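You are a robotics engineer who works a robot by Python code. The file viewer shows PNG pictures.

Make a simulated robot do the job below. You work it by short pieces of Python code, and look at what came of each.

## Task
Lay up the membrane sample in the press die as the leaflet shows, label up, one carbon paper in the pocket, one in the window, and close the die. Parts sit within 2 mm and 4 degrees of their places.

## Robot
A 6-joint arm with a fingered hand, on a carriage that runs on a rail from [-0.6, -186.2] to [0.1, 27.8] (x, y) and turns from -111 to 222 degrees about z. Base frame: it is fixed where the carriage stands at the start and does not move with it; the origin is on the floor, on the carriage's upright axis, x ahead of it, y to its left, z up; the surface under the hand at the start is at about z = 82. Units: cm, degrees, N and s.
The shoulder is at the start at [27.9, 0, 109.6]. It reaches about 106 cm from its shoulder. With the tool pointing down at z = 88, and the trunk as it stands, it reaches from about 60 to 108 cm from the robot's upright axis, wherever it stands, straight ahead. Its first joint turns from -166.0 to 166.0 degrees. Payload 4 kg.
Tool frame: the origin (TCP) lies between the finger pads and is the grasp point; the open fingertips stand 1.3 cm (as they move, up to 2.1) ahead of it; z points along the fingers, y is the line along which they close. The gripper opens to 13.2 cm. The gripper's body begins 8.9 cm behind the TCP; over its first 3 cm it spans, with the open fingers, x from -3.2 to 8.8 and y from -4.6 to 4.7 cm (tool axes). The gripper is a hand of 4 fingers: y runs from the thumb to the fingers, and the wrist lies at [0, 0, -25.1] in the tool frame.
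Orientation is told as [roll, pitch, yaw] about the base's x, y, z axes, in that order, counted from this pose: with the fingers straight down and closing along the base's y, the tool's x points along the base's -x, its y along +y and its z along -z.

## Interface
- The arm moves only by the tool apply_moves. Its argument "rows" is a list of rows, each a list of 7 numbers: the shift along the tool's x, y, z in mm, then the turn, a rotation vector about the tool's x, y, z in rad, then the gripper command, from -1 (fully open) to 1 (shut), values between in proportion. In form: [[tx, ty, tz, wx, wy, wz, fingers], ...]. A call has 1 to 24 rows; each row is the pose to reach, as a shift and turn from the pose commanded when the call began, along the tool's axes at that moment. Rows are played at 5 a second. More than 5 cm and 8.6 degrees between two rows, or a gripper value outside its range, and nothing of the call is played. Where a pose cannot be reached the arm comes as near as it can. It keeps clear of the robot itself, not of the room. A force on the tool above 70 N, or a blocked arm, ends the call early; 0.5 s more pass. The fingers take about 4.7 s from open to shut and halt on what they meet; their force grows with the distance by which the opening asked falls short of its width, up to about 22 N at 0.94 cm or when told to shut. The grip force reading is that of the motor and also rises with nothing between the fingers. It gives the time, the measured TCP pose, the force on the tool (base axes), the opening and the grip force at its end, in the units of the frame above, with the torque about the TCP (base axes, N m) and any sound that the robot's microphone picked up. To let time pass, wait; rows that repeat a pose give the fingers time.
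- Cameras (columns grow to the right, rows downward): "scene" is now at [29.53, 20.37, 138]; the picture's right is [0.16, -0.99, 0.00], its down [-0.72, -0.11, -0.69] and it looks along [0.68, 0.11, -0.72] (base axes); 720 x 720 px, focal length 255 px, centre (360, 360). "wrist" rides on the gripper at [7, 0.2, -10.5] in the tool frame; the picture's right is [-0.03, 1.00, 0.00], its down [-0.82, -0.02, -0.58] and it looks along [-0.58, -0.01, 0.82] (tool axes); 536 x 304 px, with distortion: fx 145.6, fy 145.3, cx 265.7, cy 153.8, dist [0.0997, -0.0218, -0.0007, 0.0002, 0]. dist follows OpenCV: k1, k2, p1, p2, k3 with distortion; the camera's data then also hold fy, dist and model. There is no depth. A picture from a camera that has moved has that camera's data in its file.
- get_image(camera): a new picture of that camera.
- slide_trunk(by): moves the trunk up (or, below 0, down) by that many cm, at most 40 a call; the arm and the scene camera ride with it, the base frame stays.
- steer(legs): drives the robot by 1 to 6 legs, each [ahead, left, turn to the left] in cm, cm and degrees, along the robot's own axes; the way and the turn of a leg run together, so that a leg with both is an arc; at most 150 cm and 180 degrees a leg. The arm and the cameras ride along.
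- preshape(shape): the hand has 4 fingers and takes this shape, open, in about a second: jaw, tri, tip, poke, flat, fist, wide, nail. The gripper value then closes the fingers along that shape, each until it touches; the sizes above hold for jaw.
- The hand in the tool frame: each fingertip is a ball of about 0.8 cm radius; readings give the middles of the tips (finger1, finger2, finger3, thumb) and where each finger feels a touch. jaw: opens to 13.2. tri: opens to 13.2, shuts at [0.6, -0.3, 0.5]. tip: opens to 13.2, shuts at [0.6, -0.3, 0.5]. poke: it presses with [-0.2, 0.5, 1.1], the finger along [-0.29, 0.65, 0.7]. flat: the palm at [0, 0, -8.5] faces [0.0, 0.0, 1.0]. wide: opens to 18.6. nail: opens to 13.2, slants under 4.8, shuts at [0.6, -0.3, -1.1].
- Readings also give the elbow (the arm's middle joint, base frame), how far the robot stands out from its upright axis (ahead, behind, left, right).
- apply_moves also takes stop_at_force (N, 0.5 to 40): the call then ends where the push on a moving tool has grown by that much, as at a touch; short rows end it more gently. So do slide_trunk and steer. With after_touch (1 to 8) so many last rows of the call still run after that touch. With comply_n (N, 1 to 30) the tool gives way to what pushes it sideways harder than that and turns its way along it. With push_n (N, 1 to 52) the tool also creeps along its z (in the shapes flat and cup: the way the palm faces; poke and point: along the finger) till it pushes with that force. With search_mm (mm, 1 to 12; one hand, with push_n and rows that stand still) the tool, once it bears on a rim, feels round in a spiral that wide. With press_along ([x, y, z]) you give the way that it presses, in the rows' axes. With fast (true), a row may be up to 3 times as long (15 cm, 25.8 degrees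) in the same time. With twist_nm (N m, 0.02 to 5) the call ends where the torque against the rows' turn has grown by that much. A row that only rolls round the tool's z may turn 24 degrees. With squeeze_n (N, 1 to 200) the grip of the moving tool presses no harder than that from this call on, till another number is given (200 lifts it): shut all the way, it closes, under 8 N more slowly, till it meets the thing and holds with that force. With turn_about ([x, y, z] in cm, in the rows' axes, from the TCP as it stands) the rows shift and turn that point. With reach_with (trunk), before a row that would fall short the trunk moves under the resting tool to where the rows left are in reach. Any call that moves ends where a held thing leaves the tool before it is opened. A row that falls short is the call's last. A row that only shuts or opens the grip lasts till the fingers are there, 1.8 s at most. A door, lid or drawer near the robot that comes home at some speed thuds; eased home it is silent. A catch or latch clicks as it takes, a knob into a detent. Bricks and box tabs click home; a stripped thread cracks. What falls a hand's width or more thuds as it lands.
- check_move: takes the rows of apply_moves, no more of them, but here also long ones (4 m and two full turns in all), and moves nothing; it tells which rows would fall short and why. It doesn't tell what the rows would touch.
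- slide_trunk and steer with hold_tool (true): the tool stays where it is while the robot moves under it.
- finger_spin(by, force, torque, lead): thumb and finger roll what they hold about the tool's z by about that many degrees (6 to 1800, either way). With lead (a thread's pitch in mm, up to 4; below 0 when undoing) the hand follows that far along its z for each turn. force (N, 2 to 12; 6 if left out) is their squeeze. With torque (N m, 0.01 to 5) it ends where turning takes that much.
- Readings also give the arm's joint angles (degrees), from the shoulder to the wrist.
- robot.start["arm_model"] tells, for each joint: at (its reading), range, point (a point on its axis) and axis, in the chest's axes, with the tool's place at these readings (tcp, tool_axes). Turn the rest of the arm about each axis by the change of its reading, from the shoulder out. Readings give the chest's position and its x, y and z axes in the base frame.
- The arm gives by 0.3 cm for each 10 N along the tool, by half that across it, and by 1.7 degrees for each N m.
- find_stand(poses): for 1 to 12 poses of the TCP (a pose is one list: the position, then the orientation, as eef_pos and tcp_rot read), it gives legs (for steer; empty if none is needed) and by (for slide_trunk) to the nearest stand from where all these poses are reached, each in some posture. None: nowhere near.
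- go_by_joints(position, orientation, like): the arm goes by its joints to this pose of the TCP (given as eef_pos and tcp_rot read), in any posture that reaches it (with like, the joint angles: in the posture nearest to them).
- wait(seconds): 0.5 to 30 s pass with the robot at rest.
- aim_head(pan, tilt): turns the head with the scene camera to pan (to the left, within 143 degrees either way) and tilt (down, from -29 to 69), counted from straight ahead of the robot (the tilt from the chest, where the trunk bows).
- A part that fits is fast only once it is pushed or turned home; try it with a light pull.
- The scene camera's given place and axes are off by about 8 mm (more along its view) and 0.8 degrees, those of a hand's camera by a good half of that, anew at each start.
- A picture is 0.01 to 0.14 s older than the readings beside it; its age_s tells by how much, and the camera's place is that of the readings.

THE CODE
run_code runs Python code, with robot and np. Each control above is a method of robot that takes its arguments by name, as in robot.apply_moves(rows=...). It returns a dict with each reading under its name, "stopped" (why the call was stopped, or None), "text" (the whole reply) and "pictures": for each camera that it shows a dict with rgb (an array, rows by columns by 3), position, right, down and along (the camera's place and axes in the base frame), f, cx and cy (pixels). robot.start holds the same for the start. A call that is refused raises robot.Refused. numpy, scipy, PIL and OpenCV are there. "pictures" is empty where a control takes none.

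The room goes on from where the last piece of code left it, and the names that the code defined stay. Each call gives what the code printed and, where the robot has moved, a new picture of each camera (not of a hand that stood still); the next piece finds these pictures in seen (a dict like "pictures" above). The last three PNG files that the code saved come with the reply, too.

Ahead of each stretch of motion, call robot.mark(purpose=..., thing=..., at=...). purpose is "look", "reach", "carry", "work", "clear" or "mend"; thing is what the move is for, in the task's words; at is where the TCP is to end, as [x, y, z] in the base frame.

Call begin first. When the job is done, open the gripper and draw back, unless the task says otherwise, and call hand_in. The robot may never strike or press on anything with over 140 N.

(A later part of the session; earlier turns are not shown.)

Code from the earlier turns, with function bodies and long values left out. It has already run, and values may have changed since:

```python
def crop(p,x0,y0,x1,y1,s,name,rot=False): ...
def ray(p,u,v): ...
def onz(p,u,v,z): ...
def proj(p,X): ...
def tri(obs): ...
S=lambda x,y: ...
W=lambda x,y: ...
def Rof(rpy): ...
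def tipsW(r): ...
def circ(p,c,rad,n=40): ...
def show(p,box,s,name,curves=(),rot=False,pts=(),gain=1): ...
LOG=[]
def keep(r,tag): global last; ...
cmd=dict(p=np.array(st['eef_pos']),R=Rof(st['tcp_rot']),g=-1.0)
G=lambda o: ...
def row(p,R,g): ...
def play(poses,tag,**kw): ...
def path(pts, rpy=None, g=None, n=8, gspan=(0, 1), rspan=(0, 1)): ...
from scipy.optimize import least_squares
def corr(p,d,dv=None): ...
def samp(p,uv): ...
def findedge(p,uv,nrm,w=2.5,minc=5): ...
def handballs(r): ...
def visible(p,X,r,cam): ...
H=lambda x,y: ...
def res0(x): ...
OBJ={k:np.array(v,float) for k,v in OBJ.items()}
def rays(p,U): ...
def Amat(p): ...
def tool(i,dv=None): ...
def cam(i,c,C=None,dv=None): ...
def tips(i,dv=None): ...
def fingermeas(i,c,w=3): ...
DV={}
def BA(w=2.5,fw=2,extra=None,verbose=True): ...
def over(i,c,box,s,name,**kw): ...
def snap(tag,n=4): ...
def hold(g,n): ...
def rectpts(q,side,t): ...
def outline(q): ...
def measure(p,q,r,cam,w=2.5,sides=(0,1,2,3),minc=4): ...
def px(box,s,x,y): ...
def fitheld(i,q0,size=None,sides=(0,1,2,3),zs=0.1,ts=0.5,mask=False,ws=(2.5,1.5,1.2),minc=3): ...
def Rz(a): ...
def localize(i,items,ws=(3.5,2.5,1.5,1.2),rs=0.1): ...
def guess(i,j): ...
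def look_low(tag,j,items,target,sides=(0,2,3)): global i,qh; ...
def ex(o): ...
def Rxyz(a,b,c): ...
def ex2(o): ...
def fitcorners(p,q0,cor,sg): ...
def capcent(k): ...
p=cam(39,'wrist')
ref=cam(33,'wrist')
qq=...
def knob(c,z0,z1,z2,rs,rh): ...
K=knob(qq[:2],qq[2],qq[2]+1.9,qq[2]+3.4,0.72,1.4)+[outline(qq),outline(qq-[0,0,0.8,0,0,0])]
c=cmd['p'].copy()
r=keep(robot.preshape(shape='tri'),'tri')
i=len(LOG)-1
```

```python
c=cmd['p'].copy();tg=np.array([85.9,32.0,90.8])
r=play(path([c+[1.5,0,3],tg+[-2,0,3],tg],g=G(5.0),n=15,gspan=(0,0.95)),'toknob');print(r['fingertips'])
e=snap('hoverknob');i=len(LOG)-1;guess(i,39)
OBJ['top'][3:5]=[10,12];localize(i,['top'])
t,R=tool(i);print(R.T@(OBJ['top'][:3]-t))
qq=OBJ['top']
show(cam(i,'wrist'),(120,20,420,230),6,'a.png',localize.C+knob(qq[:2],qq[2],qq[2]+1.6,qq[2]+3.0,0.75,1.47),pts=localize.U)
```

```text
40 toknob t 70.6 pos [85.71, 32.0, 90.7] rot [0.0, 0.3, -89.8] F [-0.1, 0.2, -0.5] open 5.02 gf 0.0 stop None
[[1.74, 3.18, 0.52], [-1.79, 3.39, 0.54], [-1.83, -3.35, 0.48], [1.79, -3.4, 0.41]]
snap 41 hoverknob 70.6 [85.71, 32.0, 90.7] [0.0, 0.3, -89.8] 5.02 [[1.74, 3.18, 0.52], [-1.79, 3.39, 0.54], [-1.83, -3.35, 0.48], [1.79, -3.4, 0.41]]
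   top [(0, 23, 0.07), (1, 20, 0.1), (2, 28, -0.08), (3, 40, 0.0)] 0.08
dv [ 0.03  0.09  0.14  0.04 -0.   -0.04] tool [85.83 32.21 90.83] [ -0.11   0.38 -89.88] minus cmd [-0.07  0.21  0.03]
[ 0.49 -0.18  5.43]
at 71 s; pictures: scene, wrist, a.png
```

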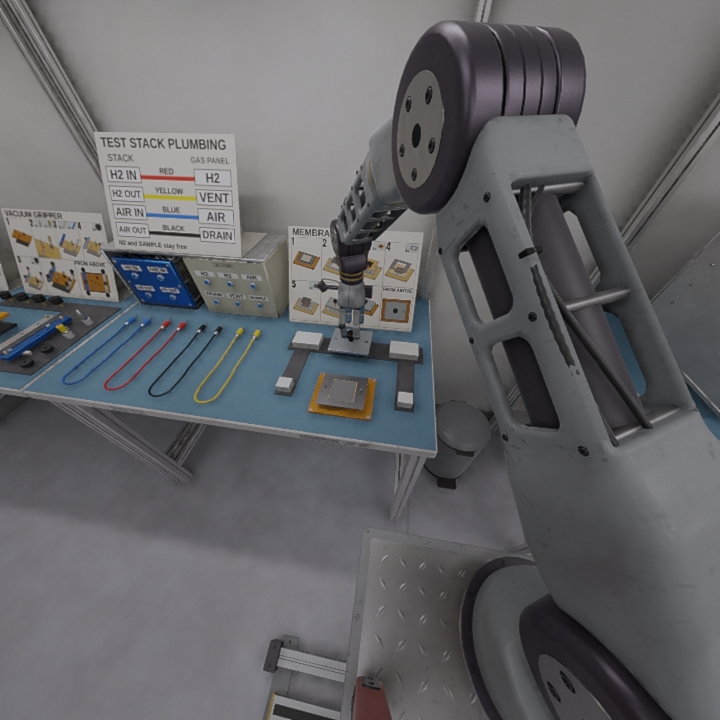

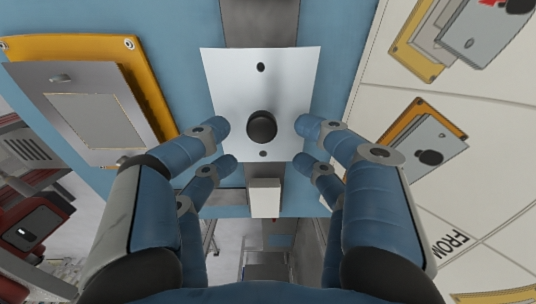

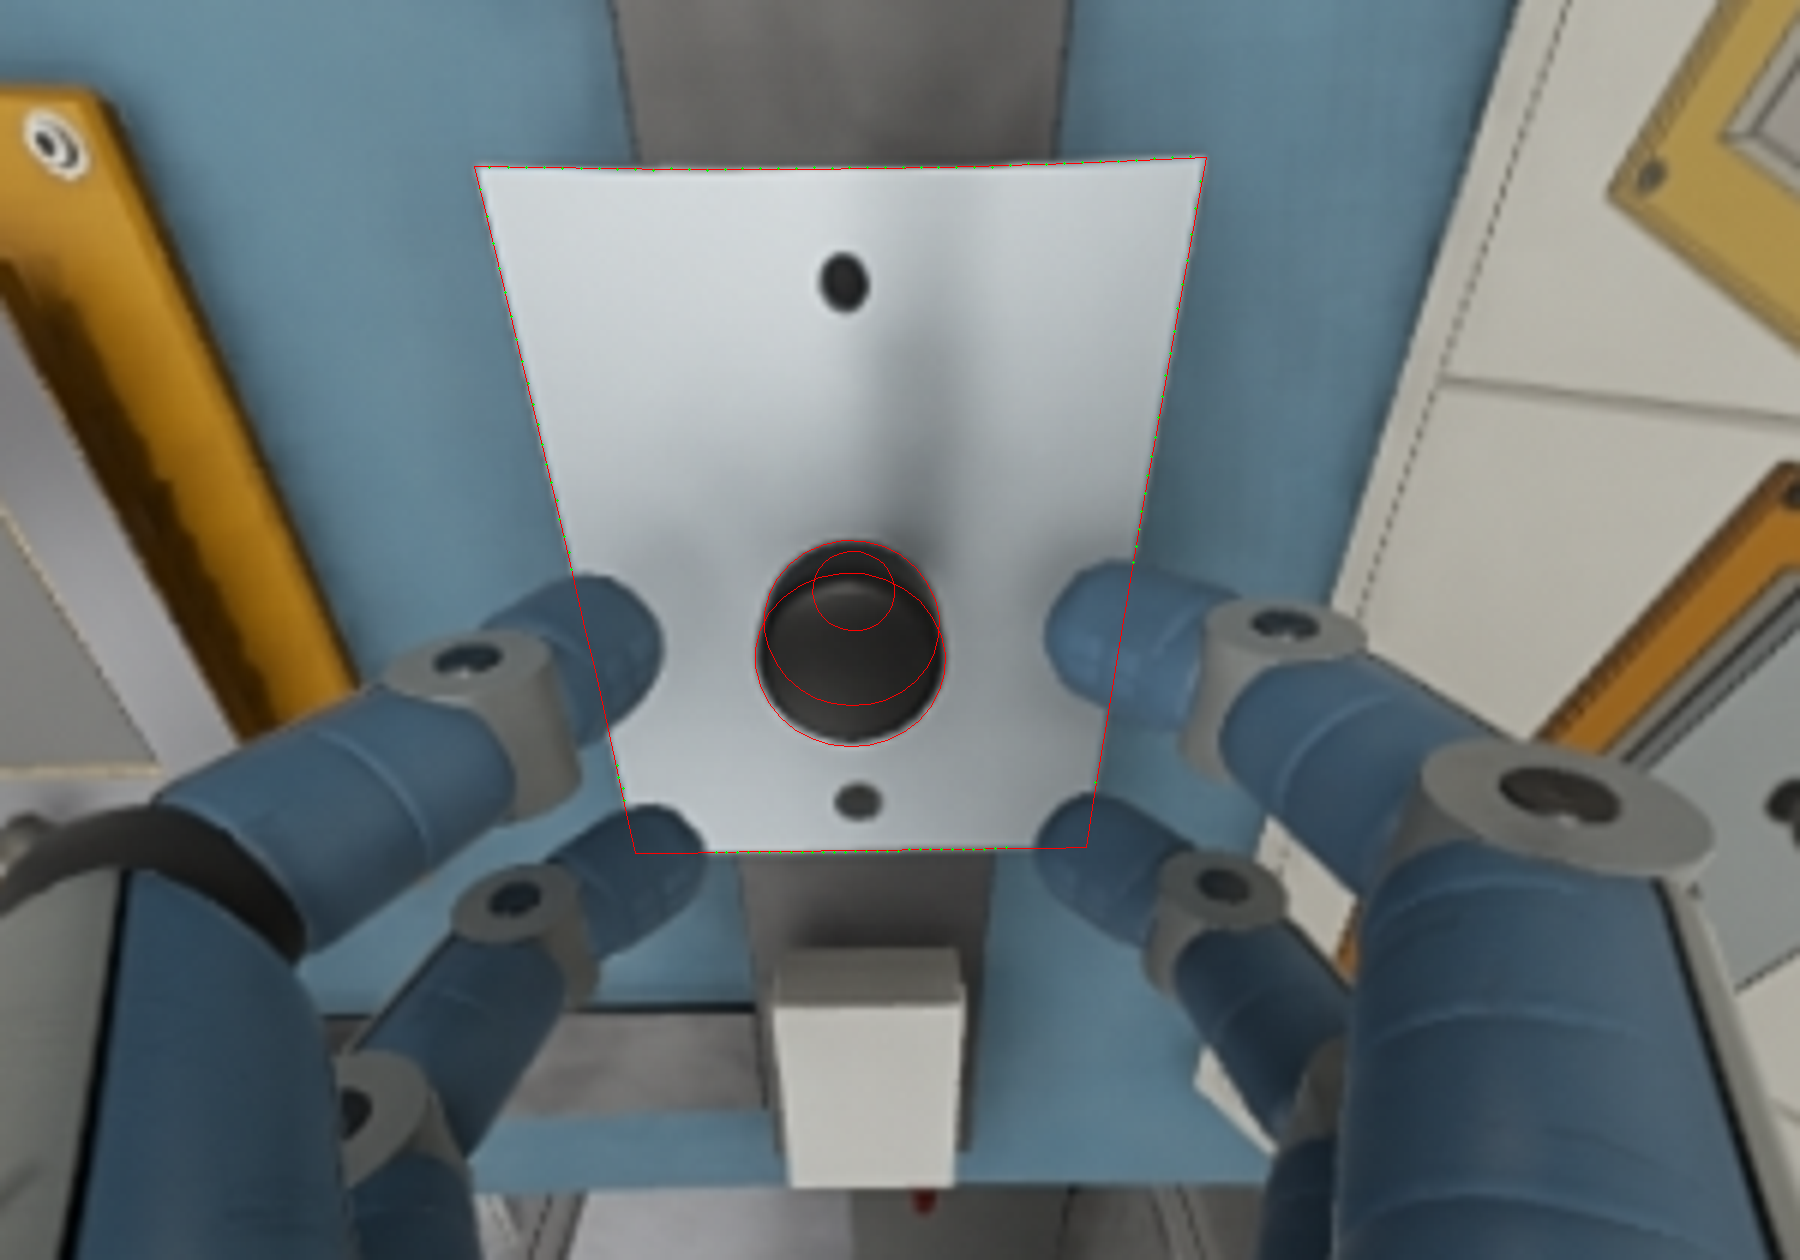

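```python
c=cmd['p'].copy();tg=c+[-0.2,0.52,-2.52]
robot.mark(purpose='reach',thing='top plate of the die',at=[float(x) for x in tg])
r=play(path([tg+[0,0,1.8],tg],g=G(2.6),n=6),'downknob');print(r.get('touch'))
e=snap('atknob');i=len(LOG)-1;guess(i,i-1);localize(i,['top'])
t,R=tool(i);print(R.T@(OBJ['top'][:3]+[0,0,2.2]-t))
show(cam(i,'wrist'),(120,20,420,230),6,'a.png',localize.C+knob(qq[:2],qq[2],qq[2]+1.6,qq[2]+3.0,0.75,1.47),pts=localize.U)
show(cam(41,'wrist'),(0,30,190,190),8,'b.png',gain=1.3)
```

```text
41 downknob t 72.3 pos [85.6, 32.6, 88.23] rot [0.0, 0.3, -89.8] F [0.3, 0.3, 0.5] open 2.76 gf 0.5 stop None
None
snap 42 atknob 72.3 [85.6, 32.6, 88.23] [0.0, 0.3, -89.8] 2.76 [[1.77, 2.17, 0.54], [-1.82, 2.09, 0.48], [-1.72, -2.12, 0.56], [1.82, -2.16, 0.5]]
   top [(0, 15, 0.14), (1, 15, 0.12), (2, 20, -0.15), (3, 40, -0.02)] 0.16
dv [-0.2   0.26 -0.02  0.07  0.01 -0.06] tool [85.62 32.78 88.35] [ -0.12   0.32 -89.77] minus cmd [-0.08  0.26  0.07]
[-0.05  0.02  0.75]
at 72 s; pictures: scene, wrist, a.png, b.png
```

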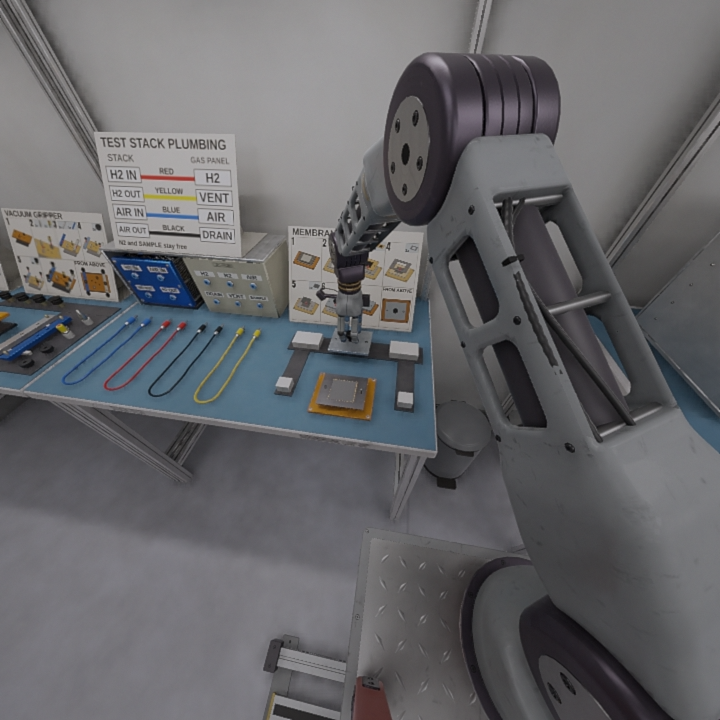

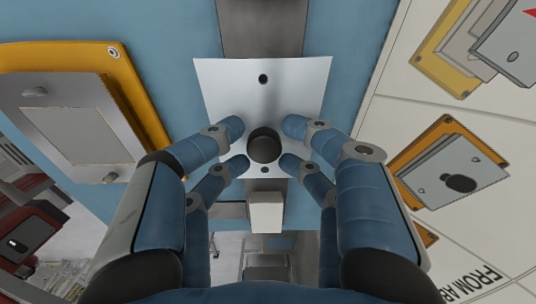

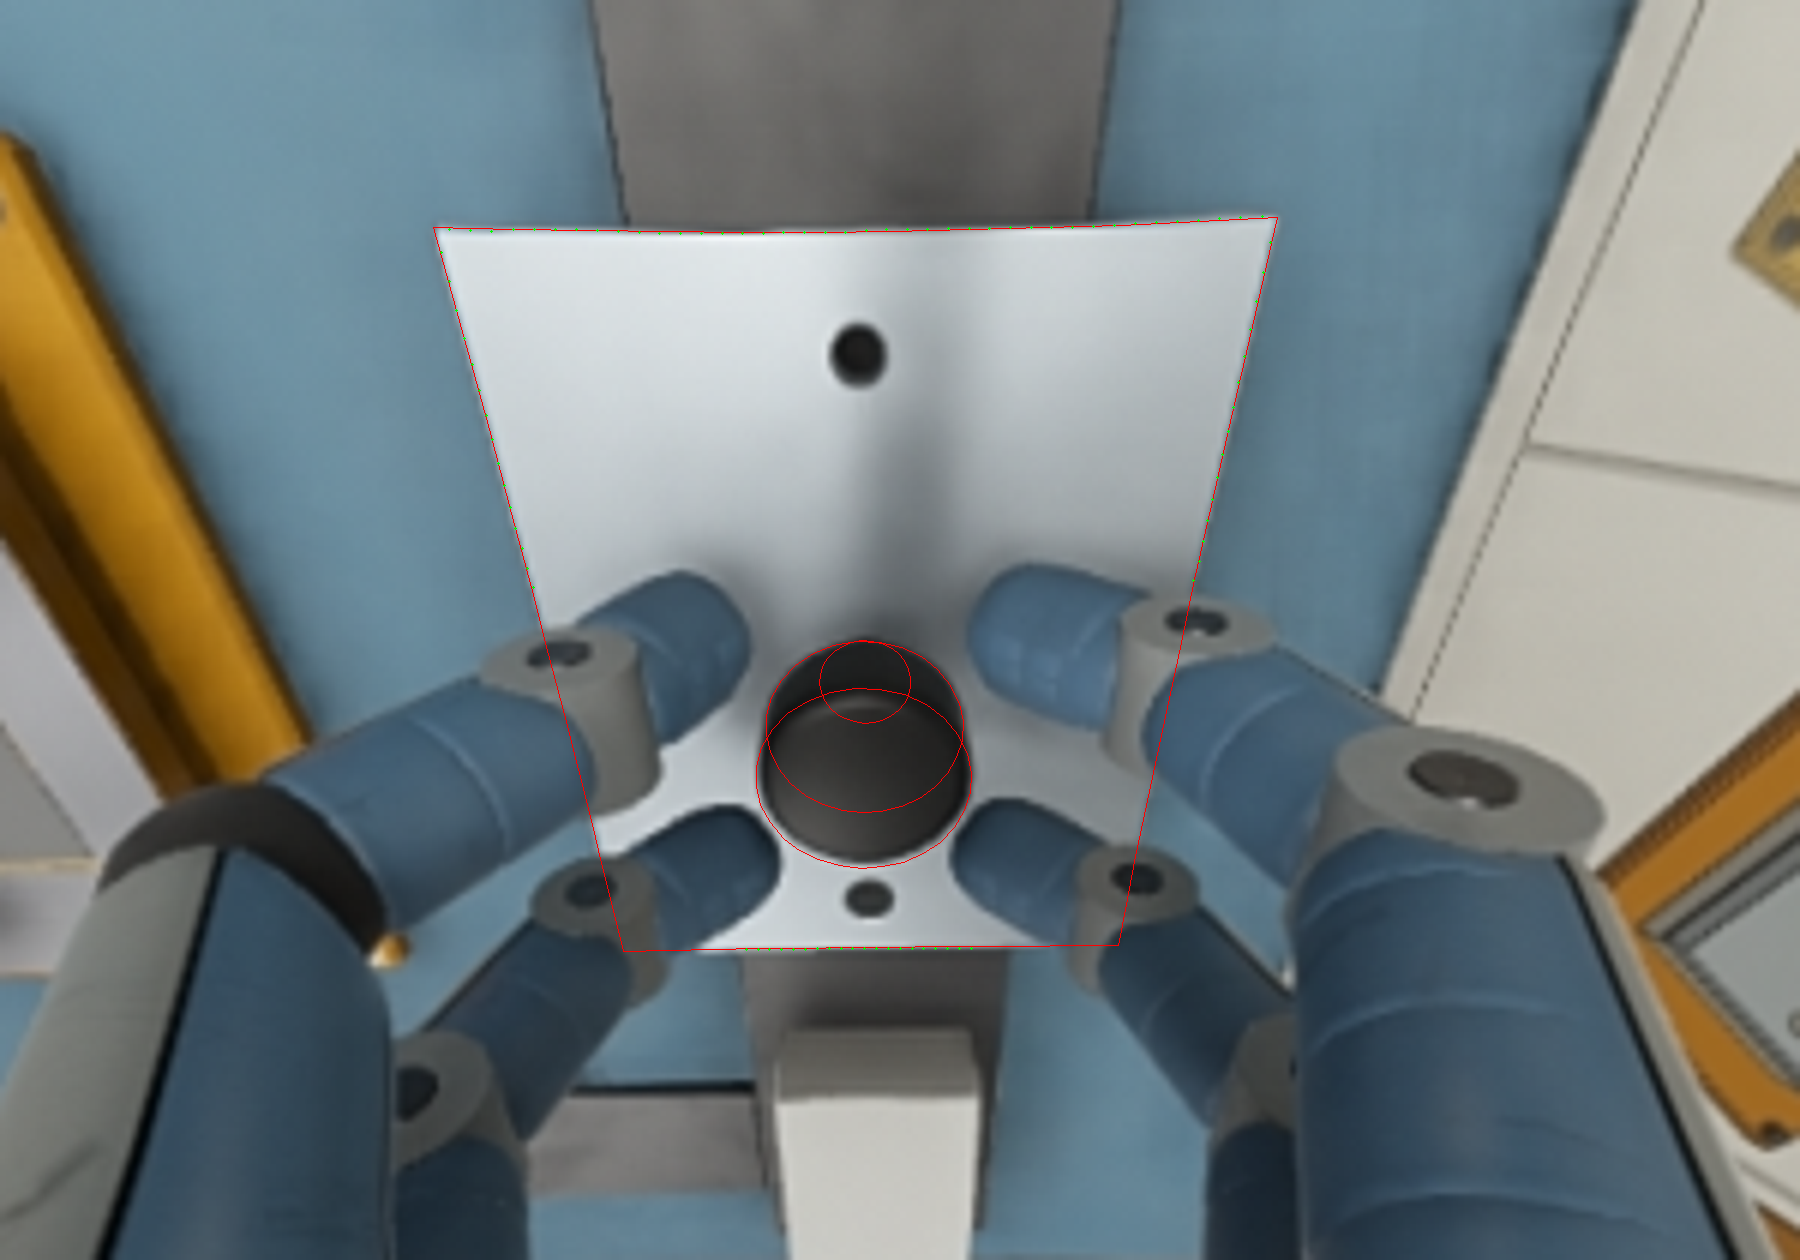

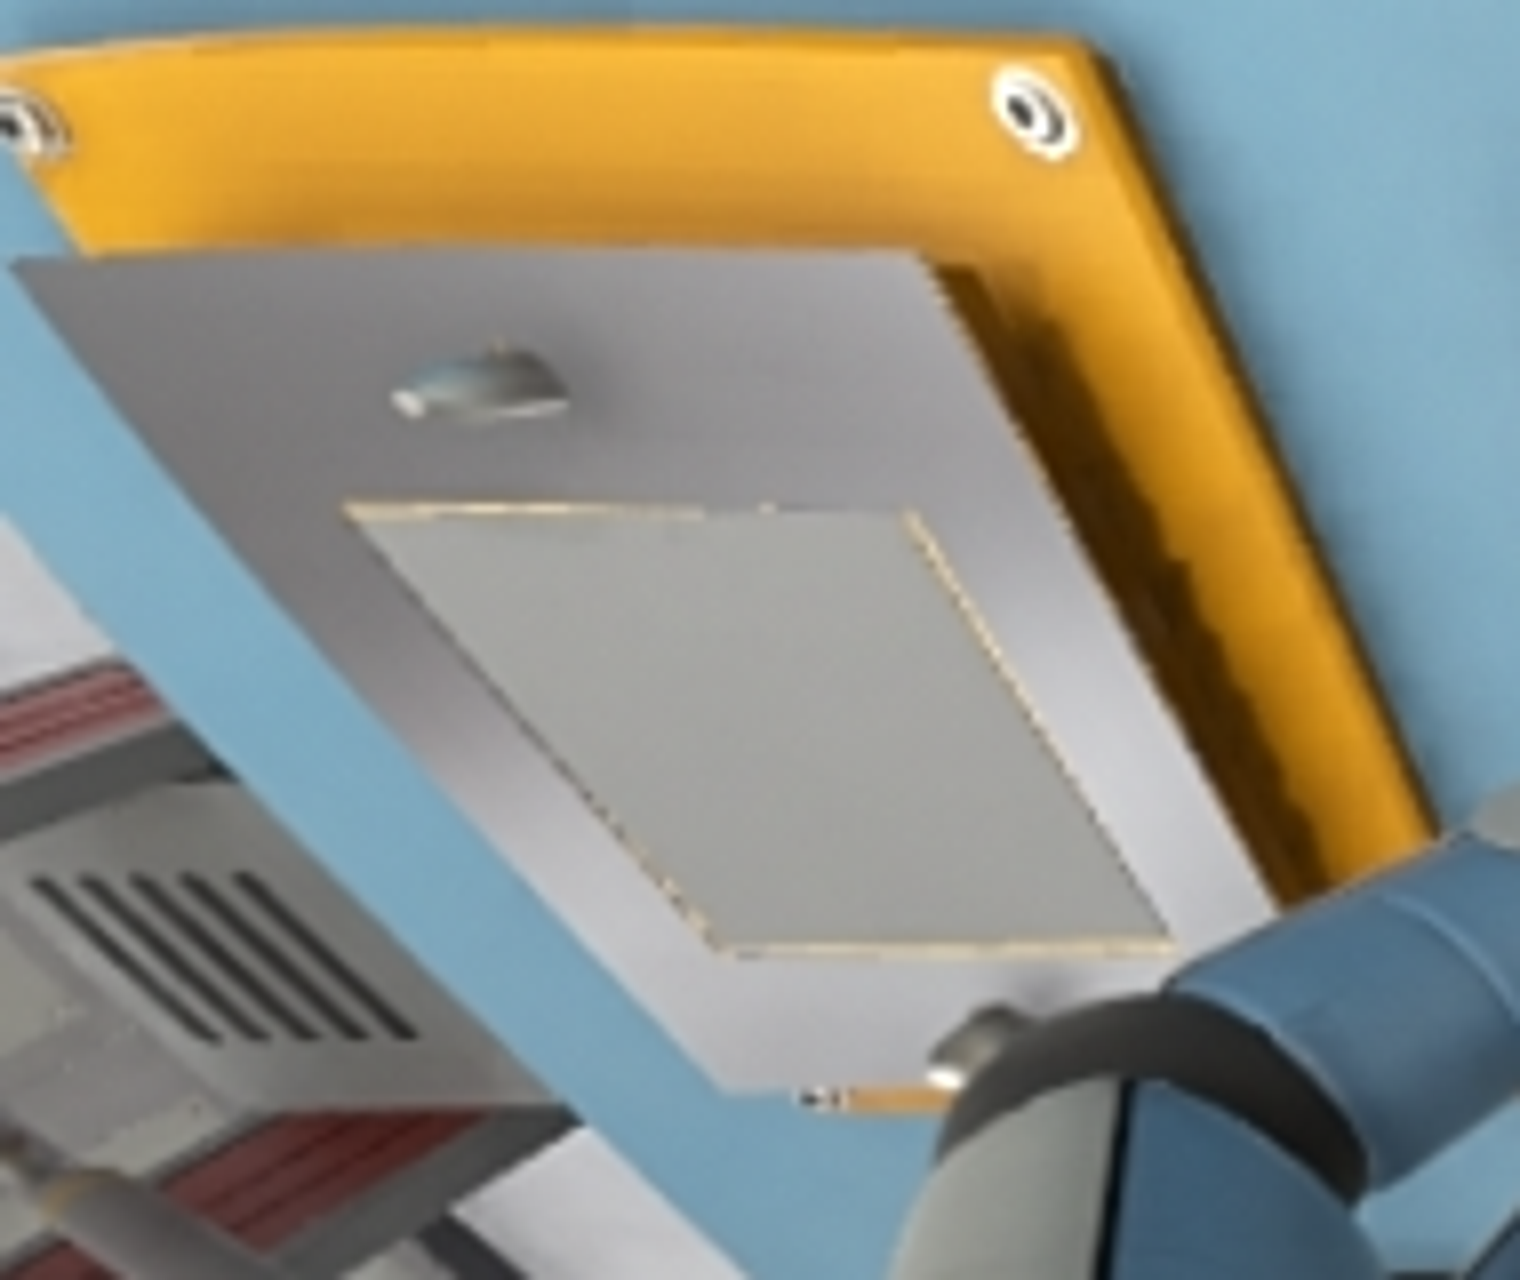

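```python
r=play(hold(1.0,3),'gripknob',squeeze_n=12);print(r.get('touch'),r['torque'])
e=snap('gripknob');i=len(LOG)-1;guess(i,i-1);DV[i][3:]=DV[i-1][3:]
qh=fitheld(i,OBJ['top'],ts=3,zs=0.3,ws=(3,2,1.5,1.2),mask=True);t,R=tool(i);HT=R.T@(qh[:3]-t);print(HT)
show(cam(i,'wrist'),(120,20,420,230),6,'a.png',[outline(OBJ['top'])],pts=fitheld.U)
```

```text
42 gripknob t 74.3 pos [85.62, 32.6, 88.2] rot [0.0, 0.3, -89.8] F [0.9, -0.2, 0.0] open 0.28 gf 8.5 stop None
[[1.38, 0.59, 0.44], [-1.48, 0.33, 0.54], [-1.5, -0.4, 0.54], [1.43, -0.46, 0.53]] [0.02, 0.01, -0.01]
snap 43 gripknob 74.3 [85.62, 32.6, 88.2] [0.0, 0.3, -89.8] 0.28 [[1.76, 0.79, 0.45], [-1.82, 0.62, 0.38], [-1.78, -0.61, 0.4], [1.83, -0.82, 0.44]]
fit [85.59 32.72 85.42 10.   12.   -0.38 -0.15  0.19] [(0, 17, 0.0), (1, 18, -0.01), (2, 3, -0.02), (3, 40, 0.03)]
[-0.08 -0.02  2.93]
at 74 s; pictures: scene, wrist, a.png
```

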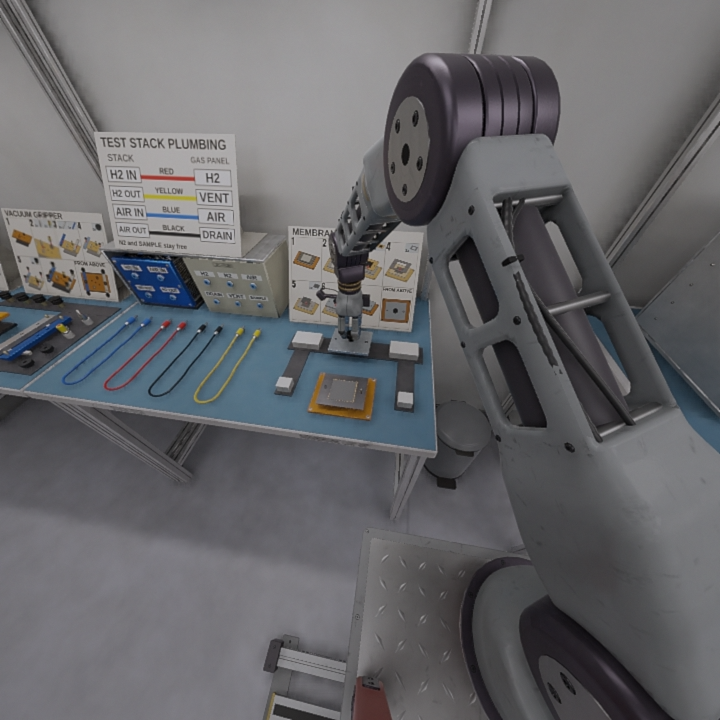

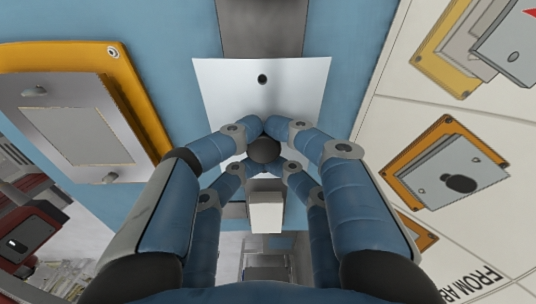

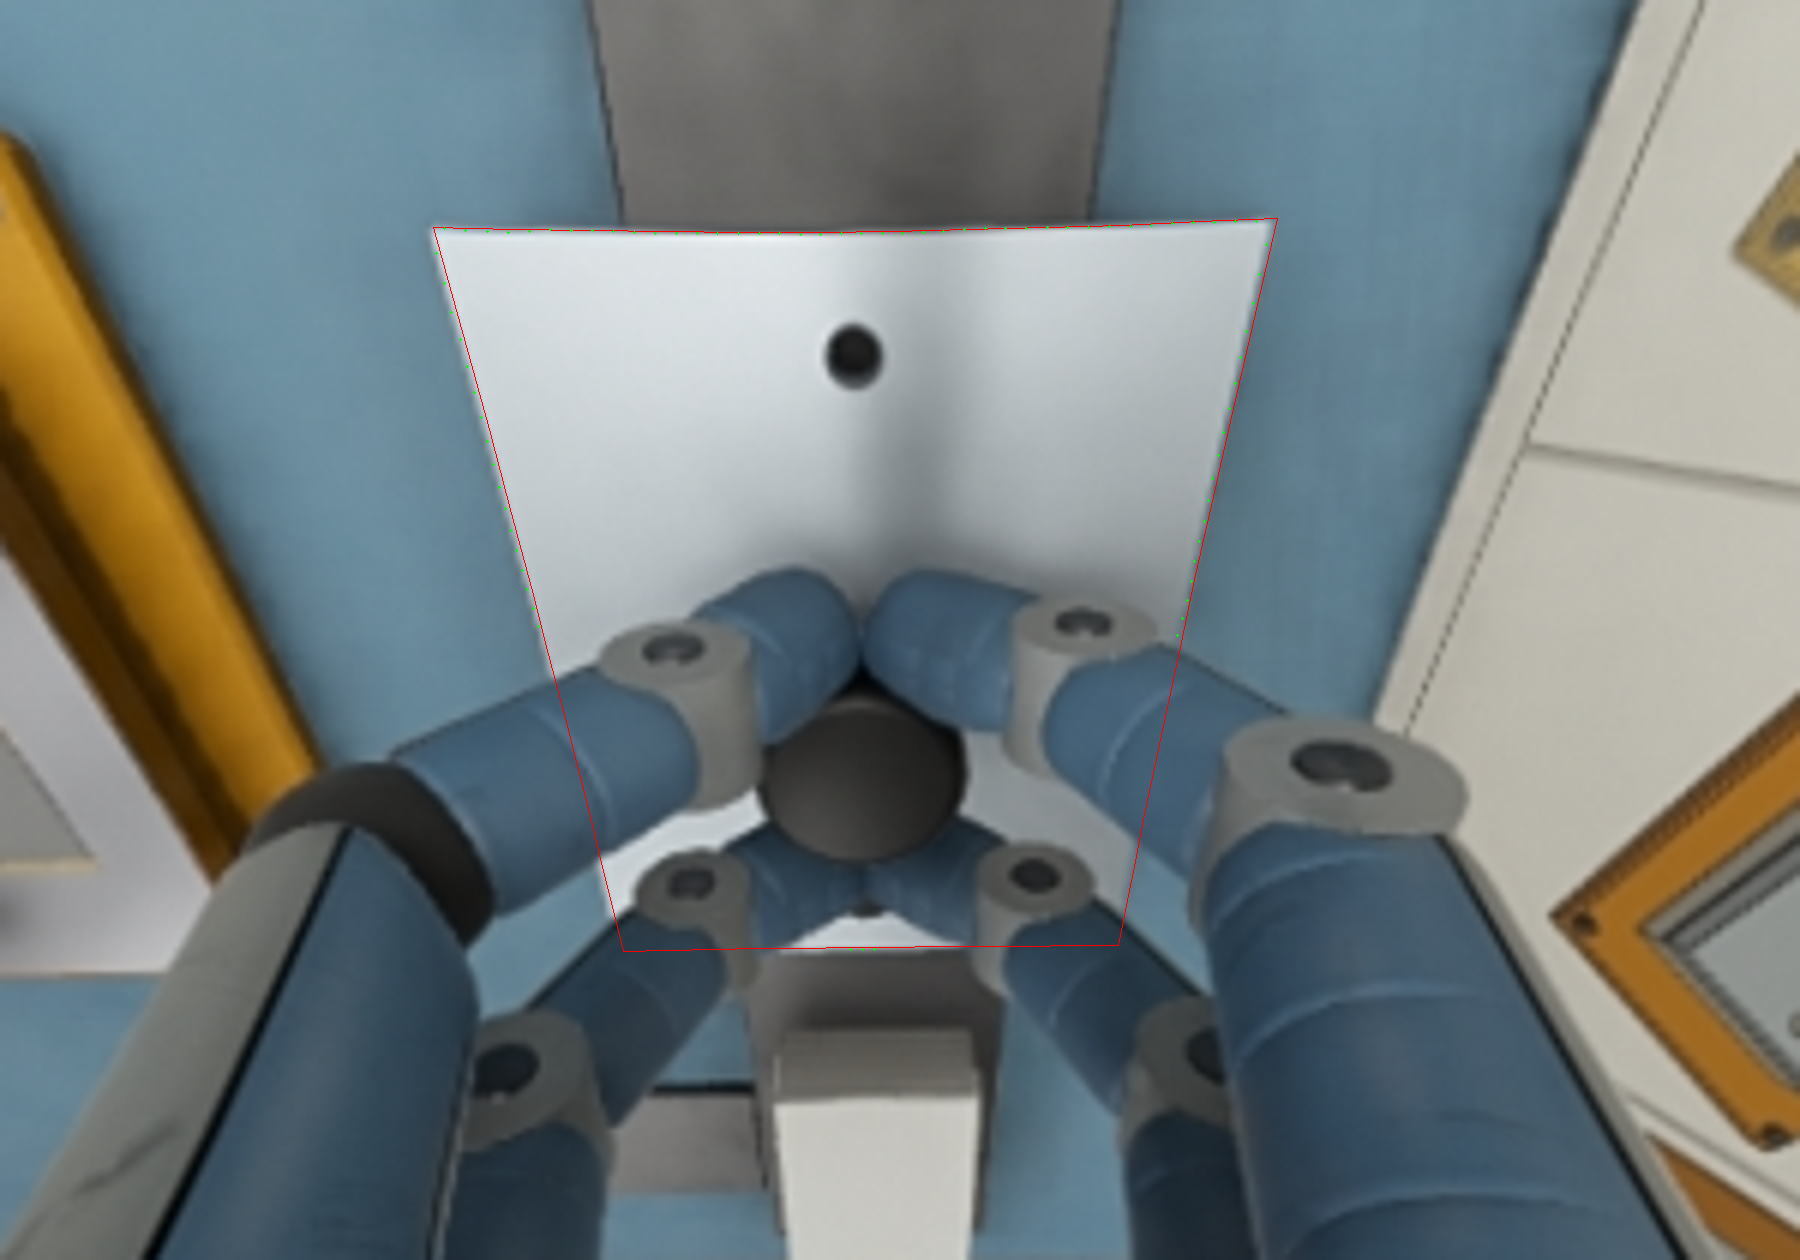

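```python
robot.mark(purpose='carry',thing='top plate of the die',at=[67.79,31.66,88.05])
ps=path([cmd['p']+[0,0,0.65]],n=3)
r=play(ps,'lifttop');print(r.get('touch'),r['torque'])
e=snap('lifttop');i=len(LOG)-1;guess(i,i-1);DV[i][3:]=DV[i-1][3:]
t,R=tool(i);q0=qh.copy();q0[:3]=t+R@HT
qh=fitheld(i,q0,ts=3,zs=0.3,ws=(3,2,1.5,1.2),mask=True);v1=R.T@(qh[:3]-t);print(HT*10,v1*10)
A=LOG[i-1]['wrist']['rgb'];B=LOG[i]['wrist']['rgb']
crop(np.clip(128+3*(B-A),0,255),80,20,460,240,4,'a.png')
```

```text
43 lifttop t 75.5 pos [85.39, 32.47, 88.98] rot [0.0, 0.3, -89.8] F [-0.4, 0.1, -2.6] open 0.16 gf 12.3 stop None
[[1.46, 0.27, 0.44], [-1.59, 0.21, 0.52], [-1.46, -0.46, 0.59], [1.47, -0.43, 0.41]] [-0.04, 0.0, 0.01]
snap 44 lifttop 75.5 [85.39, 32.47, 88.98] [0.0, 0.3, -89.8] 0.16 [[1.78, 0.74, 0.37], [-1.86, 0.41, 0.53], [-1.71, -0.62, 0.51], [1.97, -0.66, 0.31]]
fit [85.56 32.74 86.   10.   12.    0.09  0.65  0.37] [(0, 17, 0.0), (1, 19, -0.01), (3, 40, 0.02)]
[-0.79 -0.24 29.32] [-0.64 -0.47 30.02]
at 76 s; pictures: scene, wrist, a.png
```

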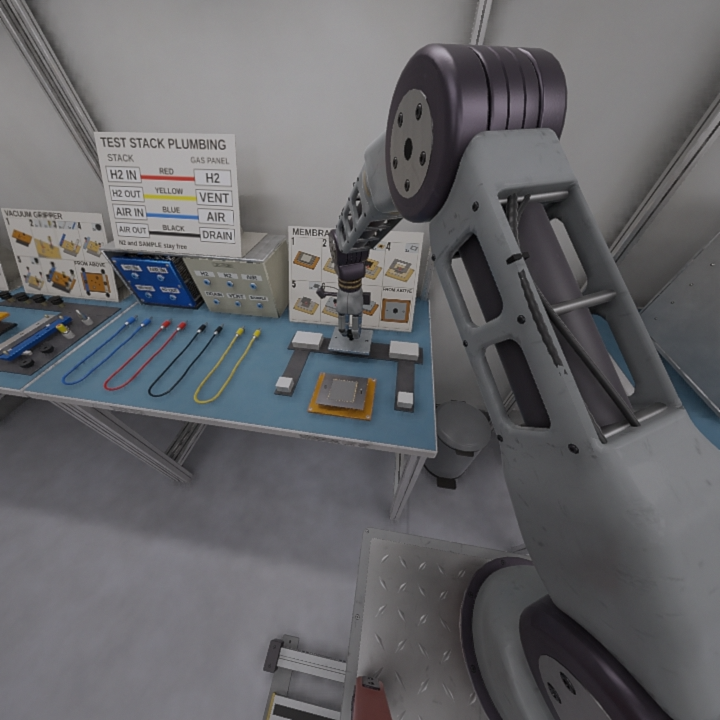

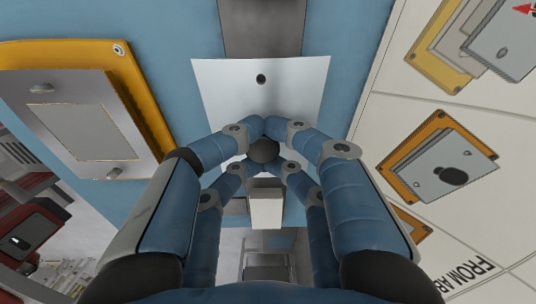

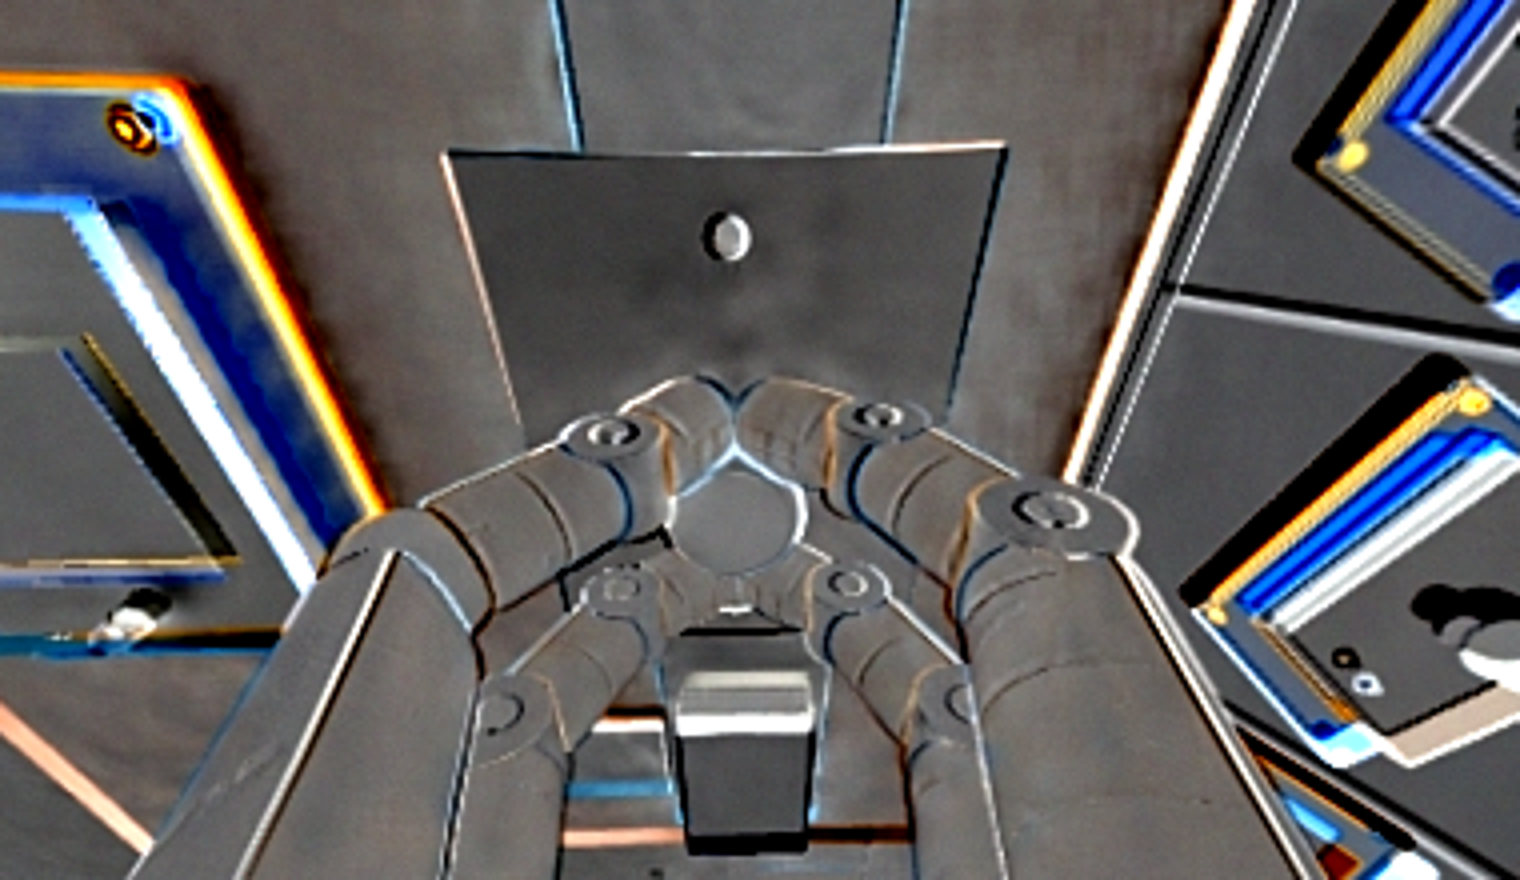

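```python
HT=v1
c=cmd['p'].copy();tg=np.array([67.78,31.53,90.3])
r=play(path([c+[0,0,3],tg+[1,0,2],tg],Rxyz(-0.5,-0.3,-0.3)@cmd['R'],n=12),'carrytop');print(r.get('touch'),r['torque'])
e=snap('abovetop');i=len(LOG)-1;guess(i,39)
localize(i,['sL','sFL'])
t,R=tool(i);q0=qh.copy();q0[:3]=t+R@HT;q0[5:]=[-0.2,0,0]
qh=fitheld(i,q0,ts=3,zs=0.3,ws=(3,2,1.5,1.2),mask=True);v=R.T@(qh[:3]-t);print(v*10,OBJ['pk']-qh[:6])
show(cam(i,'wrist'),(150,15,380,200),7,'a.png',localize.C+[outline(qh)],pts=list(fitheld.U)+localize.U)
show(e['scene'],(290,330,400,430),12,'c.png',gain=1.4)
```

```text
44 carrytop t 78.3 pos [67.68, 31.4, 90.23] rot [0.3, -0.3, -90.3] F [-0.6, -0.3, -2.9] open 0.16 gf 11.7 stop None
[[1.53, 0.37, 0.4], [-1.61, 0.01, 0.54], [-1.48, -0.45, 0.52], [1.67, -0.29, 0.3]] [-0.01, 0.02, -0.01]
snap 45 abovetop 78.3 [67.68, 31.4, 90.23] [0.3, -0.3, -90.3] 0.16 [[1.78, 0.74, 0.37], [-1.86, 0.41, 0.53], [-1.71, -0.62, 0.51], [1.97, -0.66, 0.31]]
   sL [(4, 29, 0.0)] 0.09
   sFL [(4, 28, -0.02)] 0.09
dv [ 0.07 -0.01  0.07  0.   -0.   -0.09] tool [67.86 31.55 90.15] [  0.2   -0.14 -90.33] minus cmd [ 0.08  0.02 -0.15]
fit [67.82 31.47 87.13 10.   12.   -0.38  0.54  0.55] [(0, 16, 0.01), (1, 19, -0.01), (3, 40, -0.0)]
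[-0.67 -0.44 30.23] [-0.06  0.1  -2.96 -3.49 -5.51  0.15]
at 78 s; pictures: scene, wrist, a.png, c.png
```

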